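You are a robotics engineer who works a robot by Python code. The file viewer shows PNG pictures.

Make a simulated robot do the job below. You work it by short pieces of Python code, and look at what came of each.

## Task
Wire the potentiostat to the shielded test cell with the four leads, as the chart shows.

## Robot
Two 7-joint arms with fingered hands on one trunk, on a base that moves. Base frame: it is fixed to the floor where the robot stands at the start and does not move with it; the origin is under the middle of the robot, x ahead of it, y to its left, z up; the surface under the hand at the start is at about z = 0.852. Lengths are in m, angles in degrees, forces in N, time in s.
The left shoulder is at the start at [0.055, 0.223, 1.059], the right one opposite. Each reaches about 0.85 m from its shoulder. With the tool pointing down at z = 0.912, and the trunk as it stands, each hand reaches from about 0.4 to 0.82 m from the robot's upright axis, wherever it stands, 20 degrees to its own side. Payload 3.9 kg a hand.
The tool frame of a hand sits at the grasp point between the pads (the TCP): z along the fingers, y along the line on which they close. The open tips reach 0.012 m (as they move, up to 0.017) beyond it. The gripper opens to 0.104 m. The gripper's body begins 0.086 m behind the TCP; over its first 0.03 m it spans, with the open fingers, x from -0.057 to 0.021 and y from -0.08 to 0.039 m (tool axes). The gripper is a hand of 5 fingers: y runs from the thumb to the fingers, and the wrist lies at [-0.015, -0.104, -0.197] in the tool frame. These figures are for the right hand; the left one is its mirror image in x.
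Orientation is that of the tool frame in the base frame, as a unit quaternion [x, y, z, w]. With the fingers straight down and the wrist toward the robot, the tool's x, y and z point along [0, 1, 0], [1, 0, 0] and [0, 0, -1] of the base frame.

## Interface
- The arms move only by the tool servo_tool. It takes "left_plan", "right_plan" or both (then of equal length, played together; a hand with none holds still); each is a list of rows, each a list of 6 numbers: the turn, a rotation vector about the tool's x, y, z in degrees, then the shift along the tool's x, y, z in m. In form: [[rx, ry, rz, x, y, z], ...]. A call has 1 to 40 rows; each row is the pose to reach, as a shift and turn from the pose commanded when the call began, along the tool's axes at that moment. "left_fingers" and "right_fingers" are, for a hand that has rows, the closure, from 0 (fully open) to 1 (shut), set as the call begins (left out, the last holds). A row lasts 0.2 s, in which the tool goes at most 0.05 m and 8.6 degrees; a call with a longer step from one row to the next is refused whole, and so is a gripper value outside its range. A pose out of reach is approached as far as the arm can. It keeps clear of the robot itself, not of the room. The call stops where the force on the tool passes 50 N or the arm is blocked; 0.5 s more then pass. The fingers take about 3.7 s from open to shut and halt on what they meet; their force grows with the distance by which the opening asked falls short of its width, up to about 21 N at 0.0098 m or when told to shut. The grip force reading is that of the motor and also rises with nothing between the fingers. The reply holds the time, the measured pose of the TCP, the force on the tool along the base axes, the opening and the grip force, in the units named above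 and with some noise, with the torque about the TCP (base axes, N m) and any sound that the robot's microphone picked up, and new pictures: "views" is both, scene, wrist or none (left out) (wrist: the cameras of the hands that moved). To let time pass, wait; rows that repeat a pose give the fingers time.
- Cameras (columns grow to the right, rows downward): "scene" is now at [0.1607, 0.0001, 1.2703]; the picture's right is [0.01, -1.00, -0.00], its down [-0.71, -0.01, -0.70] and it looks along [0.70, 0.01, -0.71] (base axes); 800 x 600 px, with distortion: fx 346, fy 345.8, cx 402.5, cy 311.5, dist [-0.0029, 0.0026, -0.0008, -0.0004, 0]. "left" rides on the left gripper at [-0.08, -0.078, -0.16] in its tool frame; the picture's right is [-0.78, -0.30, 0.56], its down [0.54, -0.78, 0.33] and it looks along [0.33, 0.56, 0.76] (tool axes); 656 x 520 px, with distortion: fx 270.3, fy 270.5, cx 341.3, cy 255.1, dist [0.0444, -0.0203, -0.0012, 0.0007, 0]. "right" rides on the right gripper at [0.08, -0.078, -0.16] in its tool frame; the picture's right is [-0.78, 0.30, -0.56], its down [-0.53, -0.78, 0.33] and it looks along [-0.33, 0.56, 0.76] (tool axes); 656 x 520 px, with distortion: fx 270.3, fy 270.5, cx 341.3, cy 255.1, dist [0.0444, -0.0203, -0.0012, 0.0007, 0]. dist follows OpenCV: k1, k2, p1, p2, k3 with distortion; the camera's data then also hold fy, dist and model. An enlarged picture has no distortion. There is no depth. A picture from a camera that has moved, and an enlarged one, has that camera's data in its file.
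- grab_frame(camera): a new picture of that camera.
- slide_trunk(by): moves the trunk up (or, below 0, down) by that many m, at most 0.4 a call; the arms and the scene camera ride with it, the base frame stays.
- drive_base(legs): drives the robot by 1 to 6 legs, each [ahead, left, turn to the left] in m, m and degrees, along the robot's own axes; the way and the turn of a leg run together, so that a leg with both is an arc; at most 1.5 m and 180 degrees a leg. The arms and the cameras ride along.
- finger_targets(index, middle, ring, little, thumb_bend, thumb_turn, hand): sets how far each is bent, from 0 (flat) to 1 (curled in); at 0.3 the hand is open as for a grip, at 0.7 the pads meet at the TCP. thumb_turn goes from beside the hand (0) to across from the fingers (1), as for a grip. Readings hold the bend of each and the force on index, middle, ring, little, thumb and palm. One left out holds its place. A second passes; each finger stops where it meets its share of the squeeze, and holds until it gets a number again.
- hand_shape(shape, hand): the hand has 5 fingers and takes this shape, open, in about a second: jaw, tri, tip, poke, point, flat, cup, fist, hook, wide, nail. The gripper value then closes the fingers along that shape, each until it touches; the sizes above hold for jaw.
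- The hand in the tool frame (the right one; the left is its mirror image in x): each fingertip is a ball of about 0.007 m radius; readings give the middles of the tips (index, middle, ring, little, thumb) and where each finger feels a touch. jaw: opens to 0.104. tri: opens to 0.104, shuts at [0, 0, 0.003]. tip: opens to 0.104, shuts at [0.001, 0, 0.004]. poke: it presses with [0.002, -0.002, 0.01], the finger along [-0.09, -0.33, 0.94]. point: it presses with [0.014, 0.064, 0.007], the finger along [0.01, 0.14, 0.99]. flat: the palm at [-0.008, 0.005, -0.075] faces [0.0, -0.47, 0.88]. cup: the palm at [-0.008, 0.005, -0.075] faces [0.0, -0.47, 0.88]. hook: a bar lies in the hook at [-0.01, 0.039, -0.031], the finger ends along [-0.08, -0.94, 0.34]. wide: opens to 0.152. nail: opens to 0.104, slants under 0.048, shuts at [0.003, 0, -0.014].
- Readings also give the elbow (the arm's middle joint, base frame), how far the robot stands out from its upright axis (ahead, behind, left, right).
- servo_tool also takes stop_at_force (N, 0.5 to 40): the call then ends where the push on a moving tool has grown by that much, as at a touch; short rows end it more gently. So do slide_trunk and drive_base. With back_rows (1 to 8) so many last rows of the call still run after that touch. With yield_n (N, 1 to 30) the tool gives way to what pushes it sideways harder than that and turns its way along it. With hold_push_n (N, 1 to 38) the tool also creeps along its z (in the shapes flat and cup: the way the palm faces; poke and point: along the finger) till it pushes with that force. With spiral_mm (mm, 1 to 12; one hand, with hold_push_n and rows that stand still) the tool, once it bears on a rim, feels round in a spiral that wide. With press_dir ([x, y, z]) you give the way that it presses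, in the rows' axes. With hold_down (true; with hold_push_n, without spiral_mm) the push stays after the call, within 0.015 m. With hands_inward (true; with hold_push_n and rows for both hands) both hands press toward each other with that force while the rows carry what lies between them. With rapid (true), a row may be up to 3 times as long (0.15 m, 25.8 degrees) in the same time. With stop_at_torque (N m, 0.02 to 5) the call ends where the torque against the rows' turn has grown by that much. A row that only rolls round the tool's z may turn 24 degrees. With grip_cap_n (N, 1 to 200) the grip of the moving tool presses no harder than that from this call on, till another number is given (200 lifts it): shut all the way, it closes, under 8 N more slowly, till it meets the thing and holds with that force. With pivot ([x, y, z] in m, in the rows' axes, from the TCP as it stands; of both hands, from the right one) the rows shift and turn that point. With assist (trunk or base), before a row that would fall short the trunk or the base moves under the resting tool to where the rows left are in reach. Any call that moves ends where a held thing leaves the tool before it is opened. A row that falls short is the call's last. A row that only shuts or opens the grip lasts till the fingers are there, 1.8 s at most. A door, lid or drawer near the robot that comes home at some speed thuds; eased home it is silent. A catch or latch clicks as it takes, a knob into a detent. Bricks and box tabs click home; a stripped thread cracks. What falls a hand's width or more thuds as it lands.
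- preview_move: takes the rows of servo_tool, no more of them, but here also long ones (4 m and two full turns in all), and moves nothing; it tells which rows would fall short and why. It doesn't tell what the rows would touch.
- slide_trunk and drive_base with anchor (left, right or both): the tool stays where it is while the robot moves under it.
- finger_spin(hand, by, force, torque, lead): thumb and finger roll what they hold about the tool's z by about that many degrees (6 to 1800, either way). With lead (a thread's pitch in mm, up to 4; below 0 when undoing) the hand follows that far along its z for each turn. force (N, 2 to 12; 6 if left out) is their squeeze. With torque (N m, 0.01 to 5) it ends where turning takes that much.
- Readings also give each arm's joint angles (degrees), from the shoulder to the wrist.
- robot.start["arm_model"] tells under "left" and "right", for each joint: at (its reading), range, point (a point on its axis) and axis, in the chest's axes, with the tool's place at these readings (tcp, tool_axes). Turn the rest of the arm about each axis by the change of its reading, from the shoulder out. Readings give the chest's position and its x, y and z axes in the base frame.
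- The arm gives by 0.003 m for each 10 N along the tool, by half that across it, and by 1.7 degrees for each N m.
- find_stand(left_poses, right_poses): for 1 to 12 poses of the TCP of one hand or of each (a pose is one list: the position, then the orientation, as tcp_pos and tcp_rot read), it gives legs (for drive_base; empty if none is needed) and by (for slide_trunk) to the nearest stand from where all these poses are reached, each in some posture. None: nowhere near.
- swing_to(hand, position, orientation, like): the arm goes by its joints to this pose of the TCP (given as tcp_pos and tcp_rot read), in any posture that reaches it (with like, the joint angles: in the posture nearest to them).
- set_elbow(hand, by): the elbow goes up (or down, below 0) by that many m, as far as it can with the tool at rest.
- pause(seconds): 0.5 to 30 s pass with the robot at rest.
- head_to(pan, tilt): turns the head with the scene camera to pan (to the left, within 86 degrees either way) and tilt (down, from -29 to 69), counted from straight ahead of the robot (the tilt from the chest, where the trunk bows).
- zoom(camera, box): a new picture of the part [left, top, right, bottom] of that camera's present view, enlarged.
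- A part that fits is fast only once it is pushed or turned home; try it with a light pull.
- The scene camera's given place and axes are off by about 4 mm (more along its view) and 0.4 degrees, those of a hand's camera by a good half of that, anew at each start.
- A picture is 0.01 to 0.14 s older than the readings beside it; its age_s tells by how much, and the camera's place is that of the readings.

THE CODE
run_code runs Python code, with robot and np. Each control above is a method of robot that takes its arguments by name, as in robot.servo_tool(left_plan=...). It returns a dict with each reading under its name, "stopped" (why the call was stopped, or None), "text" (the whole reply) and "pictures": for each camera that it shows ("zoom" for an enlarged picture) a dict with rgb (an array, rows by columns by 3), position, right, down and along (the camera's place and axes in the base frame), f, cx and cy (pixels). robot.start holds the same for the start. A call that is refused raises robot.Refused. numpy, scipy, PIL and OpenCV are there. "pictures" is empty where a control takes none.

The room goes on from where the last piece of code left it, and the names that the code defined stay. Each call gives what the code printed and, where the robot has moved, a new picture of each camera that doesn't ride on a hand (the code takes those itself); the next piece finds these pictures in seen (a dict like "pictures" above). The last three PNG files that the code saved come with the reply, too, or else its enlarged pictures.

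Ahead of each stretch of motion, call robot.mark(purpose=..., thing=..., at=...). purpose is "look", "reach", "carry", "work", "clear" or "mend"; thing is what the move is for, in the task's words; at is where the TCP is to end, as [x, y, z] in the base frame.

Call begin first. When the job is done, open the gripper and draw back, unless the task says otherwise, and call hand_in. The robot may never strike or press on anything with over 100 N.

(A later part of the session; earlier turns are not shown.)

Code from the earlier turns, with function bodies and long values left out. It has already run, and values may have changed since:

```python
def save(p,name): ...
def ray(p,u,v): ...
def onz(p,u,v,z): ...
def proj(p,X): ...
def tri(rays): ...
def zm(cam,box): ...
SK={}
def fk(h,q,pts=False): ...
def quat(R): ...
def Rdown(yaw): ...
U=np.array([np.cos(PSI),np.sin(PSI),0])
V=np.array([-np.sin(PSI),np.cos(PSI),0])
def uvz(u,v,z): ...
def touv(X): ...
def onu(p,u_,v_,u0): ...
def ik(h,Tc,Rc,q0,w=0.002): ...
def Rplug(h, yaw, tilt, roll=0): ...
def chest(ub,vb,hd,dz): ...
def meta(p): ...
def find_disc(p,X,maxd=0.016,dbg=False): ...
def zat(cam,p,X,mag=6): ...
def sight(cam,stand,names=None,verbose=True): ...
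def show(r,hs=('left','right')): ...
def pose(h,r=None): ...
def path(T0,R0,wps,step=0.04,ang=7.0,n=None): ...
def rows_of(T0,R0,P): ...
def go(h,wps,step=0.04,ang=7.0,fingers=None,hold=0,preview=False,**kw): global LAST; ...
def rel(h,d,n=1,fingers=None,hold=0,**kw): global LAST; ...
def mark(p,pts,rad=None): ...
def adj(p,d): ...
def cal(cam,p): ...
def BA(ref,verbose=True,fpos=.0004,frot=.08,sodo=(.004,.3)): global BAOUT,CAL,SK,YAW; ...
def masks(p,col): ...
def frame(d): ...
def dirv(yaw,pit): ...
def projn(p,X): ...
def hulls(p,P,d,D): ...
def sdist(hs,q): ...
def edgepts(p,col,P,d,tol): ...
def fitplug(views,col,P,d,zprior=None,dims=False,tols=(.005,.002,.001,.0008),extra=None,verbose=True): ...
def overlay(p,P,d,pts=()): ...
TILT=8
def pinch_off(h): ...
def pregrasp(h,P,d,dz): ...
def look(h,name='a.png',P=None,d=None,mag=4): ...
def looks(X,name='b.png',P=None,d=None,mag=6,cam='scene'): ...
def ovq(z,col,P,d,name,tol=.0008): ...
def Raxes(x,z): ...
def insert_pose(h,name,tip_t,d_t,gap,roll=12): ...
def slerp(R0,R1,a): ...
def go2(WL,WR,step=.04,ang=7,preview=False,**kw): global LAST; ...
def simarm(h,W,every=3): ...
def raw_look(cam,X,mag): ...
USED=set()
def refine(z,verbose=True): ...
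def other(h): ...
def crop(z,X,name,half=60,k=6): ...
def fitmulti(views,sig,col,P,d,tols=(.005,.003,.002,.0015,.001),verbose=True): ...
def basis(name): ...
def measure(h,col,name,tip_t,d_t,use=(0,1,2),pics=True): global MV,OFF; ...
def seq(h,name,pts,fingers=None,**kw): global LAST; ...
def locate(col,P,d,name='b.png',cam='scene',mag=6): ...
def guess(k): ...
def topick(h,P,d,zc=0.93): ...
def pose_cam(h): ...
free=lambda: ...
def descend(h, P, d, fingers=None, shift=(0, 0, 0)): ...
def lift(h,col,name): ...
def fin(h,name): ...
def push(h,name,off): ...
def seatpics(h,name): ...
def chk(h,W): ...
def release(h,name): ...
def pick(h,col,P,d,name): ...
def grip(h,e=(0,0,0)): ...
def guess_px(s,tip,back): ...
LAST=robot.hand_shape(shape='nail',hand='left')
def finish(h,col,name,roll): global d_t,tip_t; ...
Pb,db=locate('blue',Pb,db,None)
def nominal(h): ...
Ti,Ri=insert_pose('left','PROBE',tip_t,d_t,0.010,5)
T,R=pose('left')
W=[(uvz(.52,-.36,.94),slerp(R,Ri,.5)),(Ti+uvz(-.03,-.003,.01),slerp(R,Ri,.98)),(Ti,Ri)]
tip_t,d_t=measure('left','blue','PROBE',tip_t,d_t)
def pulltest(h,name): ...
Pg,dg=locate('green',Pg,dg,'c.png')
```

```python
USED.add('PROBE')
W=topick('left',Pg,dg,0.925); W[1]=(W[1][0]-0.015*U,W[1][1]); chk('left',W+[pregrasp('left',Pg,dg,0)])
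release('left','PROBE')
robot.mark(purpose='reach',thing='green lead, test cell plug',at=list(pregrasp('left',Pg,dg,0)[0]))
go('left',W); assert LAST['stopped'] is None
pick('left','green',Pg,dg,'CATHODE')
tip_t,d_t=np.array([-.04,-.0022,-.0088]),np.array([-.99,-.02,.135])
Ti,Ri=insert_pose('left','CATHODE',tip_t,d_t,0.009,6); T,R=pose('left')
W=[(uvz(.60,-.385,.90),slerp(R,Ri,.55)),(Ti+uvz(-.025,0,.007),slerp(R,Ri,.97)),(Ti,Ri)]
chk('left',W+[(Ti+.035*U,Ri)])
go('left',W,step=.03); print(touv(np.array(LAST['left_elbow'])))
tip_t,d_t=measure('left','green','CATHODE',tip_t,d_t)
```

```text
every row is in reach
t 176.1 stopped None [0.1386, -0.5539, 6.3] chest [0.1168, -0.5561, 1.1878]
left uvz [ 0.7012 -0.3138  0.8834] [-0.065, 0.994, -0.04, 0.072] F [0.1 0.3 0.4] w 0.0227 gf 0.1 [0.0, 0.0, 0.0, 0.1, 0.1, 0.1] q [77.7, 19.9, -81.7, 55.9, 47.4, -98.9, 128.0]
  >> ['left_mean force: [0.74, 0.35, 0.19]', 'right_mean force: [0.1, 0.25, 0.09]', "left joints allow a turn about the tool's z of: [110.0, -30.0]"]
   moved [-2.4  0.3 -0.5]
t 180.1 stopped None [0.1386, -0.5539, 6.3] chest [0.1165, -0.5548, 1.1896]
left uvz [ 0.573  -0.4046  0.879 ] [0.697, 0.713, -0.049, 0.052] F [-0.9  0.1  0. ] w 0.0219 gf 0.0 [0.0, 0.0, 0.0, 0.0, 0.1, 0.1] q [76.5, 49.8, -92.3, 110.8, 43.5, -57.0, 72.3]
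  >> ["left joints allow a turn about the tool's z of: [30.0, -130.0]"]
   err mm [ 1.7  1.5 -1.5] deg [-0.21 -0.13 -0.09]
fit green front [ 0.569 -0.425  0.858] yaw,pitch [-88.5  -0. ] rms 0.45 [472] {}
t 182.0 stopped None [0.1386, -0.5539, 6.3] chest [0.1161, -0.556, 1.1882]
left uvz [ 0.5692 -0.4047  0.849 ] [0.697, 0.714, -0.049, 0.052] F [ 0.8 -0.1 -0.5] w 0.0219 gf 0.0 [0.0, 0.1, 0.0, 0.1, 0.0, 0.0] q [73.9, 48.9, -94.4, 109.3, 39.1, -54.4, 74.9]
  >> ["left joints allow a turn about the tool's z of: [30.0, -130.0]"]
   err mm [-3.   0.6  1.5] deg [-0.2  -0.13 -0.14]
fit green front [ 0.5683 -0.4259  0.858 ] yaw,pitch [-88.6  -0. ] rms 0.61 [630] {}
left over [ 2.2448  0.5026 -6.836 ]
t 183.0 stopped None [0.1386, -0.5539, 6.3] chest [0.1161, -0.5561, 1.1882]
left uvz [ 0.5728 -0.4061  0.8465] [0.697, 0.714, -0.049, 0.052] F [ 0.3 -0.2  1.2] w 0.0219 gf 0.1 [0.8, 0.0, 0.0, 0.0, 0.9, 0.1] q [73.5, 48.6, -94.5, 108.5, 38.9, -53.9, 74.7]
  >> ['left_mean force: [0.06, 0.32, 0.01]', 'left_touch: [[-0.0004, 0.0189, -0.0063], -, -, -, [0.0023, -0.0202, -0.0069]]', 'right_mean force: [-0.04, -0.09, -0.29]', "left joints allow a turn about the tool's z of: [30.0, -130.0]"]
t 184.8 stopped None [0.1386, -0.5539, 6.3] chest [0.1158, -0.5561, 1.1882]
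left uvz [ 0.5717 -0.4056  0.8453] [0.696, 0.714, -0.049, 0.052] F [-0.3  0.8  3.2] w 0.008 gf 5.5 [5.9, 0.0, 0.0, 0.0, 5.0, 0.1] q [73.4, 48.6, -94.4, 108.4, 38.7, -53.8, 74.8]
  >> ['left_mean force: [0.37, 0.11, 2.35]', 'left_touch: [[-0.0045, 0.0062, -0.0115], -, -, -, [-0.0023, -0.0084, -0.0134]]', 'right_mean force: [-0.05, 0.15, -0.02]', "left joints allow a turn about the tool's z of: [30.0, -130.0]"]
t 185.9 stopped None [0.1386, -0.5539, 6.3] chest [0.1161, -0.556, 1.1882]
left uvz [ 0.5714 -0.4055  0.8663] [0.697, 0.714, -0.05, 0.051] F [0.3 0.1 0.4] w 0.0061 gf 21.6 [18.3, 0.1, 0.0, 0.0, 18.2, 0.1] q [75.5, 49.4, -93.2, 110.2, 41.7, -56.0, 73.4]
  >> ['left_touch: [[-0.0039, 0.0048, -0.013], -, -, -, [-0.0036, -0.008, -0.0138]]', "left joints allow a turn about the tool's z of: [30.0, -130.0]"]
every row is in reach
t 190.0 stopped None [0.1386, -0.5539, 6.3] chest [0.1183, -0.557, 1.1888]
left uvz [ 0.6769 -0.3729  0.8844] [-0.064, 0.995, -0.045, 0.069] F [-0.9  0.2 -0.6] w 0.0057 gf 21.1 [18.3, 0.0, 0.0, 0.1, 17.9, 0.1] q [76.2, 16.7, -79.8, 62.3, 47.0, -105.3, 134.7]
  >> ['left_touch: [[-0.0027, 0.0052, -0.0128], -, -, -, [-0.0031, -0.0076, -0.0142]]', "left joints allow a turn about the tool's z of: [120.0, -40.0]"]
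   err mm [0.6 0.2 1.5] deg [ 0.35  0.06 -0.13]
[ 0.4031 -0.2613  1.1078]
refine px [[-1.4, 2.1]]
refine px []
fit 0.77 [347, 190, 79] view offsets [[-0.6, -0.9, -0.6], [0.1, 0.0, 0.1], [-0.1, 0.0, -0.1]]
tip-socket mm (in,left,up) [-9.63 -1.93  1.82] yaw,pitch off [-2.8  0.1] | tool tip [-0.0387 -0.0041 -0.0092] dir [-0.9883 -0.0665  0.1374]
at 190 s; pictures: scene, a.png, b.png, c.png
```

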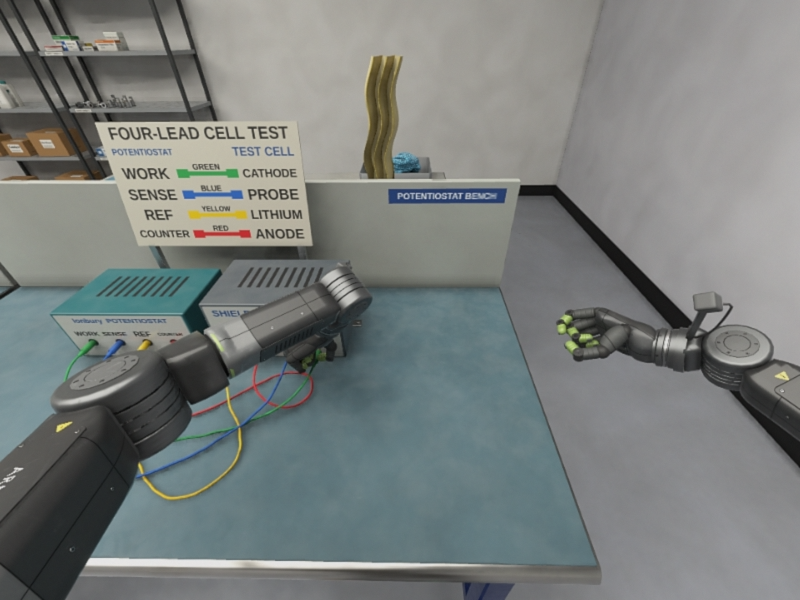

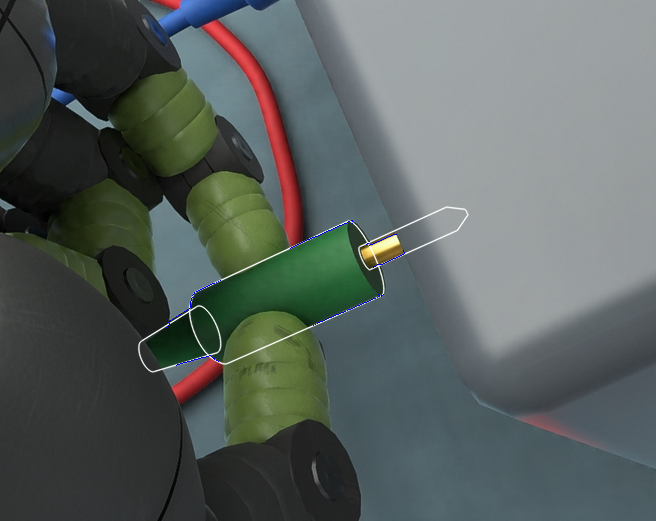

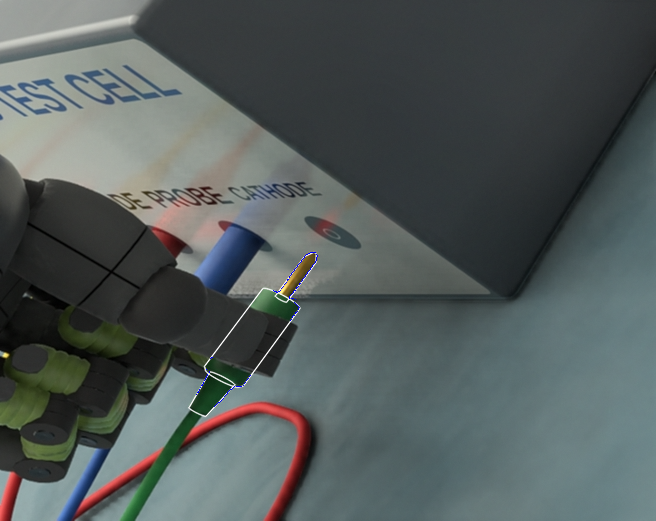

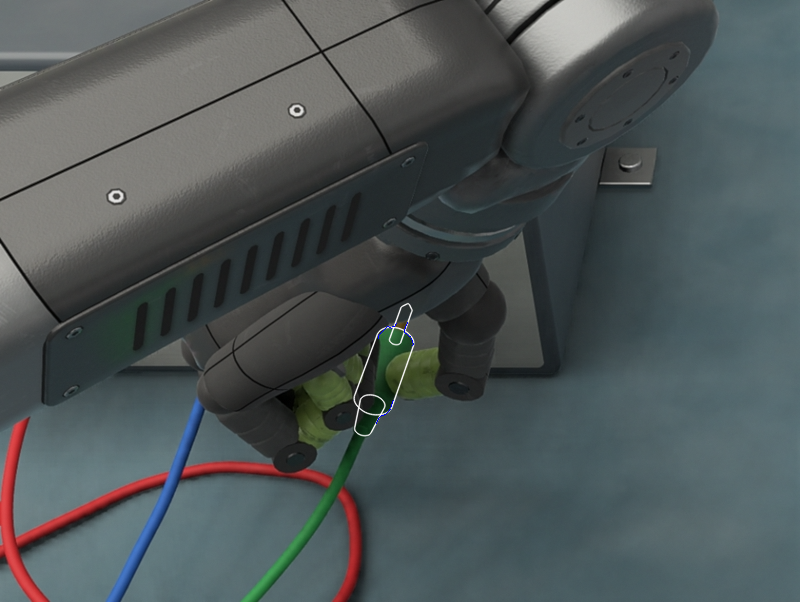

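```python
def pulltest(h,name):
    b=fin(h,name)/2.2+2.7
    seq(h,name,[[-x*b/1000,0,0] for x in(.45,.8,1,1,1,1,1)]); print('pull',-fin(h,name))
    if -fin(h,name)<0.5:
        seq(h,name,[[-(2.5+fin(h,name))/2500,0,0]]*4); print('pull',-fin(h,name))
finish('left','green','CATHODE',6)
```

```text
t 190.8 stopped None [0.1386, -0.5539, 6.3] chest [0.118, -0.5569, 1.1888]
left uvz [ 0.6818 -0.373   0.883 ] [-0.089, 0.992, -0.047, 0.07] F [-0.6  0.5  0. ] w 0.0057 gf 21.6 [18.4, 0.0, 0.0, 0.1, 18.0, 0.0] q [76.2, 14.9, -79.2, 58.2, 47.1, -105.0, 135.7]
  >> ['left_touch: [[-0.0028, 0.0049, -0.0125], -, -, -, [-0.003, -0.0088, -0.0134]]', "left joints allow a turn about the tool's z of: [120.0, -40.0]"]
   err mm [-0.7 -0.1  0.4] deg [-0.09 -0.04  0.07]
refine px [[-1.4, 2.0]]
refine px []
fit 0.66 [116, 180, 60] view offsets [[-1.0, -1.2, 0.1], [0.1, -0.0, 0.0], [-0.1, 0.1, -0.0]]
tip-socket mm (in,left,up) [-4.23  0.22 -0.45] yaw,pitch off [ 0.7 -0.1] | tool tip [-0.0391 -0.0038 -0.0083] dir [-0.9888 -0.0544  0.1391]
t 192.0 stopped None [0.1386, -0.5539, 6.3] chest [0.1173, -0.5567, 1.1894]
left uvz [ 0.6914 -0.375   0.8815] [-0.09, 0.992, -0.047, 0.071] F [-2.7  0.5 -0.1] w 0.0057 gf 21.3 [19.2, 0.0, 0.0, 0.1, 17.9, 0.1] q [76.6, 12.9, -79.3, 54.0, 46.7, -103.5, 133.9]
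  >> ['left_touch: [[-0.0039, 0.0045, -0.0135], -, -, -, [-0.0022, -0.0067, -0.0148]]', "left joints allow a turn about the tool's z of: [120.0, -30.0]"]
   moved [ 9.5 -2.1 -1.5]
entry force 2.664644229659023
t 194.2 stopped None [0.1386, -0.554, 6.3] chest [0.1153, -0.5565, 1.188]
left uvz [ 0.706  -0.3731  0.8819] [-0.091, 0.992, -0.047, 0.069] F [-14.2   1.6   0.6] w 0.0057 gf 20.7 [18.9, 0.1, 0.0, 0.1, 18.2, 0.1] q [77.7, 9.5, -79.2, 45.7, 46.1, -100.7, 130.2]
  >> ['left_mean force: [-13.62, -0.83, 1.42]', 'left_touch: [[-0.0026, 0.0052, -0.0132], -, -, -, [-0.0007, -0.007, -0.0145]]', 'right_mean force: [0.32, 0.32, -0.05]', "left joints allow a turn about the tool's z of: [120.0, -10.0]", 'heard: snap']
   moved [14.7  1.9  0.4]
push force 13.632567987095152
True
t 195.7 stopped None [0.1387, -0.5539, 6.3] chest [0.1186, -0.5564, 1.1889]
left uvz [ 0.7024 -0.3737  0.8832] [-0.09, 0.992, -0.047, 0.07] F [2.6 0.6 1. ] w 0.0055 gf 21.0 [19.1, 0.1, 0.0, 0.1, 18.4, 0.1] q [77.3, 11.1, -78.8, 49.4, 46.0, -102.0, 131.4]
  >> ['left_mean force: [1.61, 1.15, 0.46]', 'left_touch: [[-0.0041, 0.0051, -0.0127], -, -, -, [-0.0034, -0.0067, -0.0144]]', 'right_mean force: [-0.03, -0.12, 0.43]', "left joints allow a turn about the tool's z of: [120.0, -20.0]"]
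   moved [-3.7 -0.6  1.3]
pull 1.7206952682213832
at 196 s; pictures: scene, c.png, a.png, b.png
```

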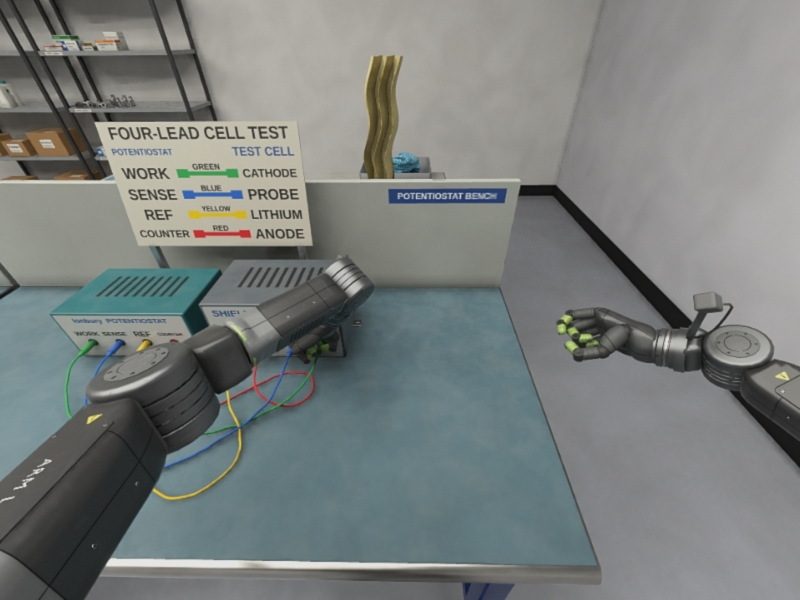

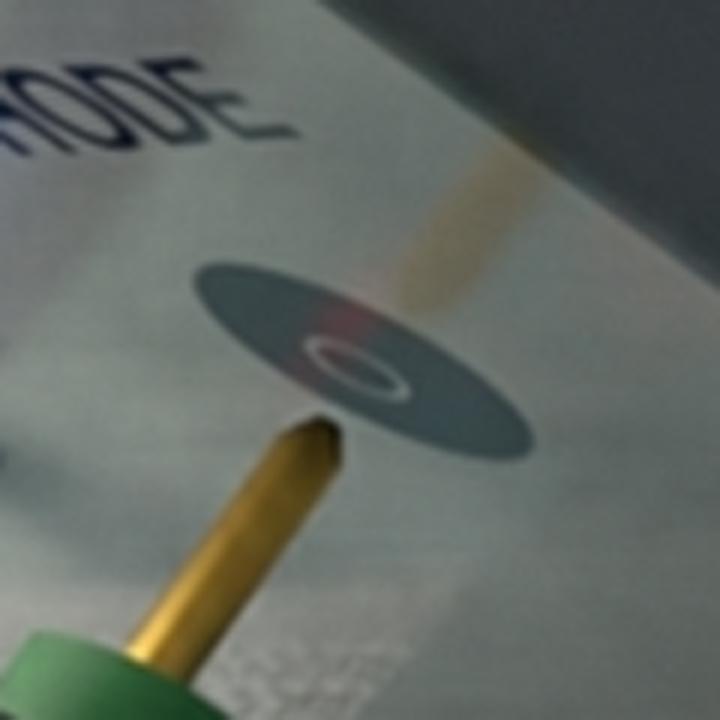

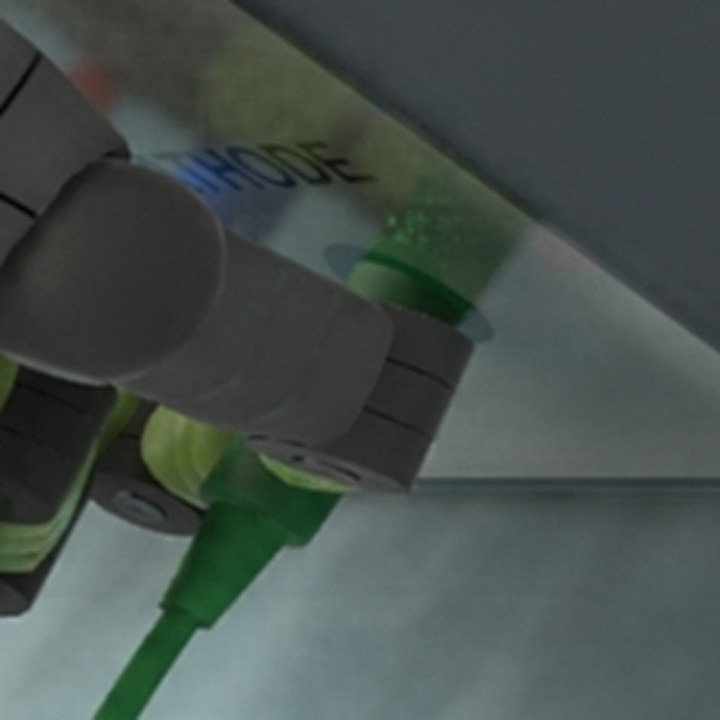

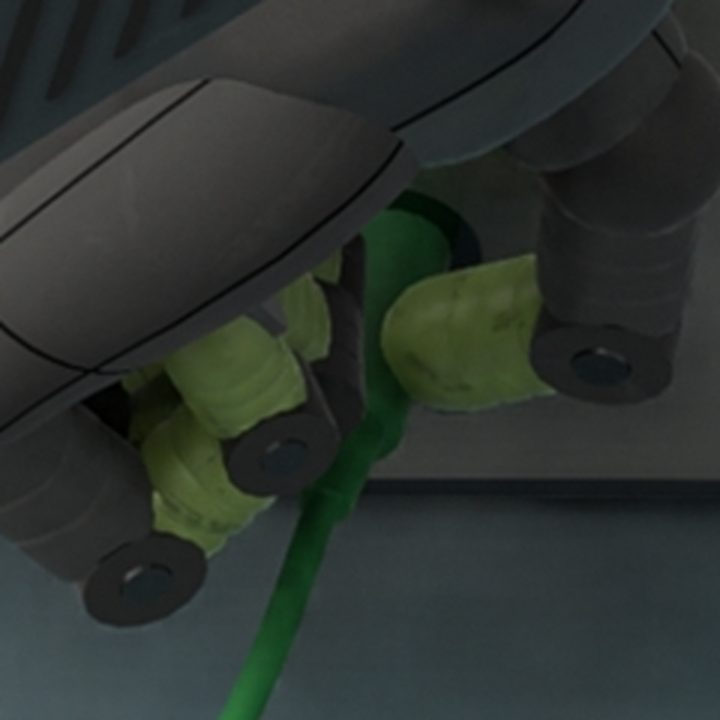

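```python
USED.add('CATHODE')
release('left','CATHODE')
T,R=pose('left'); Re=Rplug('left',6-70,TILT)
robot.mark(purpose='clear',thing='shielded test cell',at=list(uvz(.44,-.24,.97)))
go('left',[(T+uvz(-.008,0,.025),R),(T+uvz(-.035,0,.05),R)])
WL=[(uvz(.44,-.24,.97),Re)]; chk('left',WL)
rows=rows_of(*pose('left'),path(*pose('left'),WL))
LAST=robot.servo_tool(left_plan=rows,right_plan=[[0]*6]*len(rows),left_fingers=0.0,right_fingers=0.0); show(LAST)
looks((SK['SENSE']+SK['REF'])/2-.02*U,'a.png',mag=4); looks((SK['ANODE']+SK['PROBE'])/2-.02*U,'b.png',mag=4.5)
looks(SK['LITHIUM']-.015*U+.03*V,'c.png',cam='right',mag=5)
```

```text
t 196.8 stopped None [0.1385, -0.554, 6.3] chest [0.1175, -0.5566, 1.1874]
left uvz [ 0.7036 -0.3738  0.8833] [-0.09, 0.992, -0.048, 0.07] F [ 0.   0.4 -0.4] w 0.0237 gf 0.0 [0.1, 0.0, 0.0, 0.0, 0.1, 0.0] q [77.3, 10.7, -78.9, 48.5, 45.9, -101.7, 131.1]
  >> ['left_mean force: [0.61, 0.22, 0.28]', 'right_mean force: [0.19, -0.08, -0.02]', "left joints allow a turn about the tool's z of: [120.0, -20.0]"]
   moved [ 1.2 -0.1  0.1]
t 197.8 stopped None [0.1386, -0.5539, 6.3] chest [0.1171, -0.5563, 1.1879]
left uvz [ 0.6667 -0.3744  0.9328] [-0.09, 0.992, -0.047, 0.072] F [ 0.5 -0.   0. ] w 0.0227 gf 0.1 [0.0, 0.0, 0.1, 0.0, 0.0, 0.0] q [79.8, 17.9, -77.9, 66.3, 50.0, -111.7, 137.5]
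  >> ["left joints allow a turn about the tool's z of: [130.0, -50.0]"]
   err mm [-1.8 -0.5 -0.5] deg [ 0.11 -0.23  0.02]
every row is in reach
t 201.7 stopped None [0.1386, -0.5539, 6.3] chest [0.1153, -0.5555, 1.1886]
left uvz [ 0.4401 -0.2385  0.9684] [0.527, 0.847, -0.039, 0.061] F [-0.3 -0.3  0.5] w 0.1017 gf 0.0 [0.0, 0.0, 0.1, 0.1, 0.0, 0.0] q [83.4, 88.1, -88.0, 139.7, 50.2, -69.4, 82.0]
right uvz [ 0.6277 -0.8204  0.9982] [0.56, 0.628, 0.362, -0.402] F [-0.4  0.5 -0.8] w 0.0978 gf 0.0 [0.1, 0.0, 0.0, 0.0, 0.0, 0.1] q [45.8, 62.9, -47.1, 85.1, -48.7, 38.9, -172.4]
  >> ["left joints allow a turn about the tool's z of: [240.0, -90.0]", "right joints allow a turn about the tool's z of: [140.0, 0.0]"]
at 204 s; pictures: scene, a.png, b.png, c.png
```

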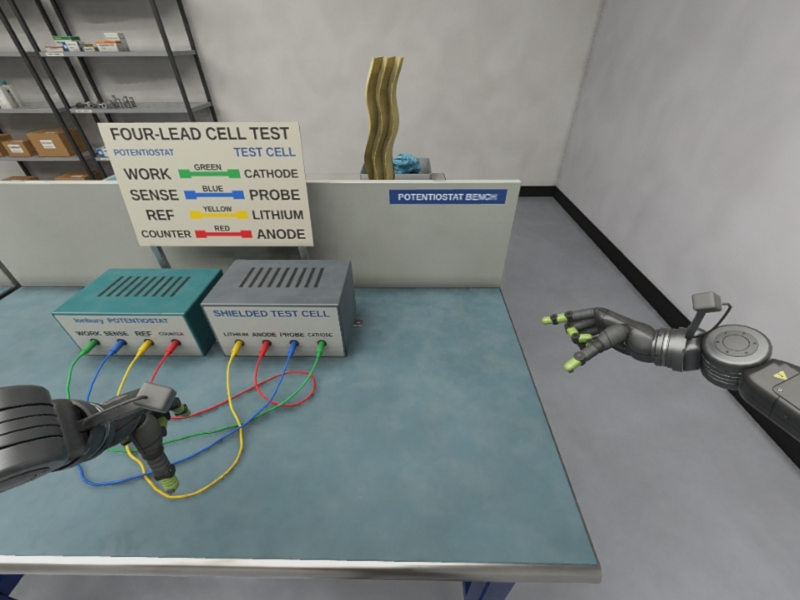

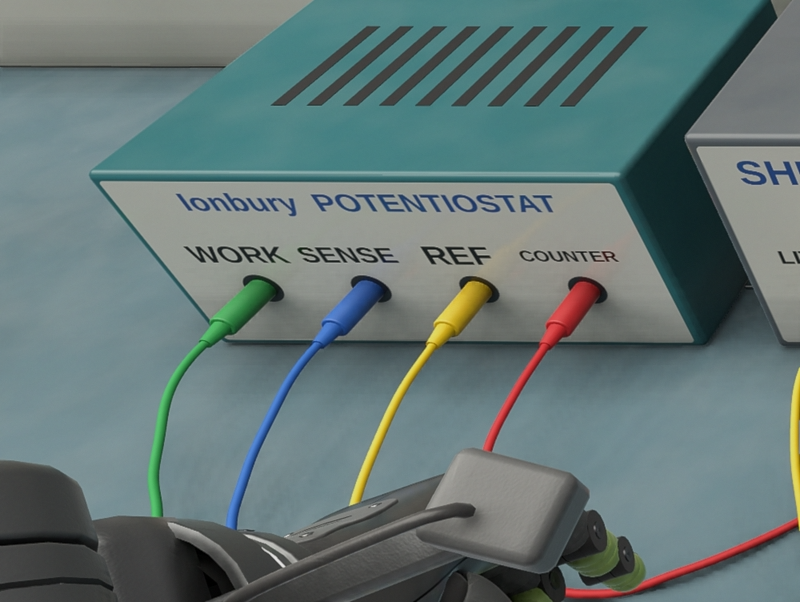

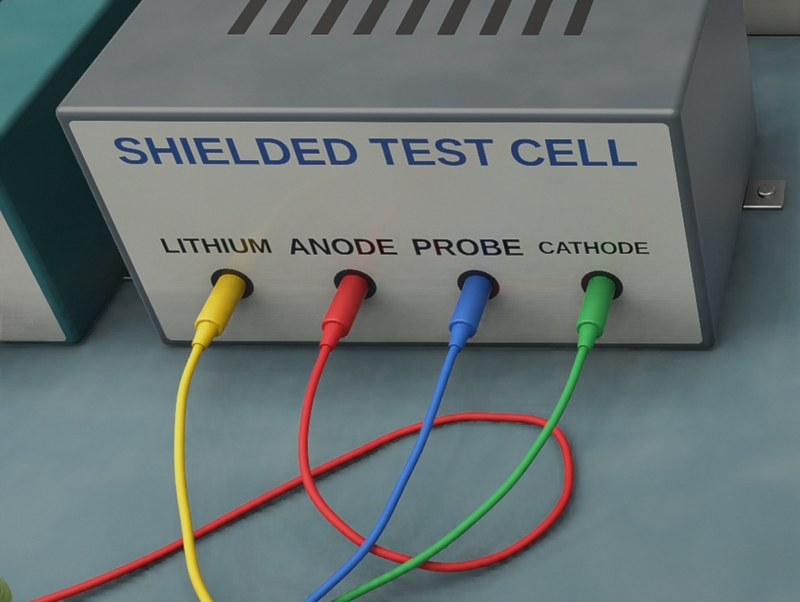

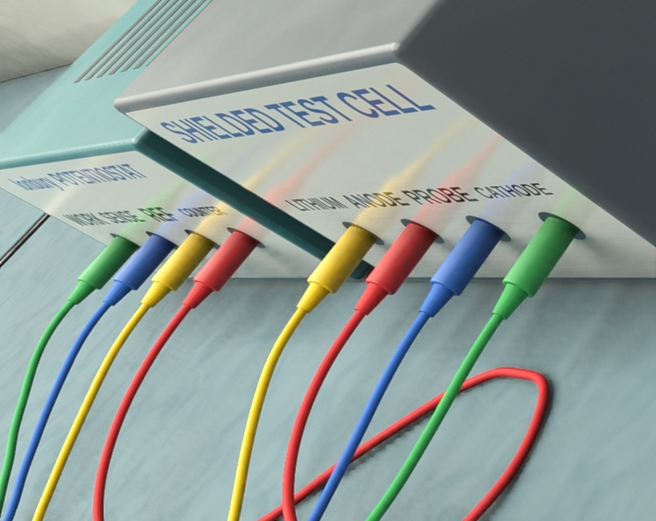

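Request:
hand_in()

```text
Handed in.
```

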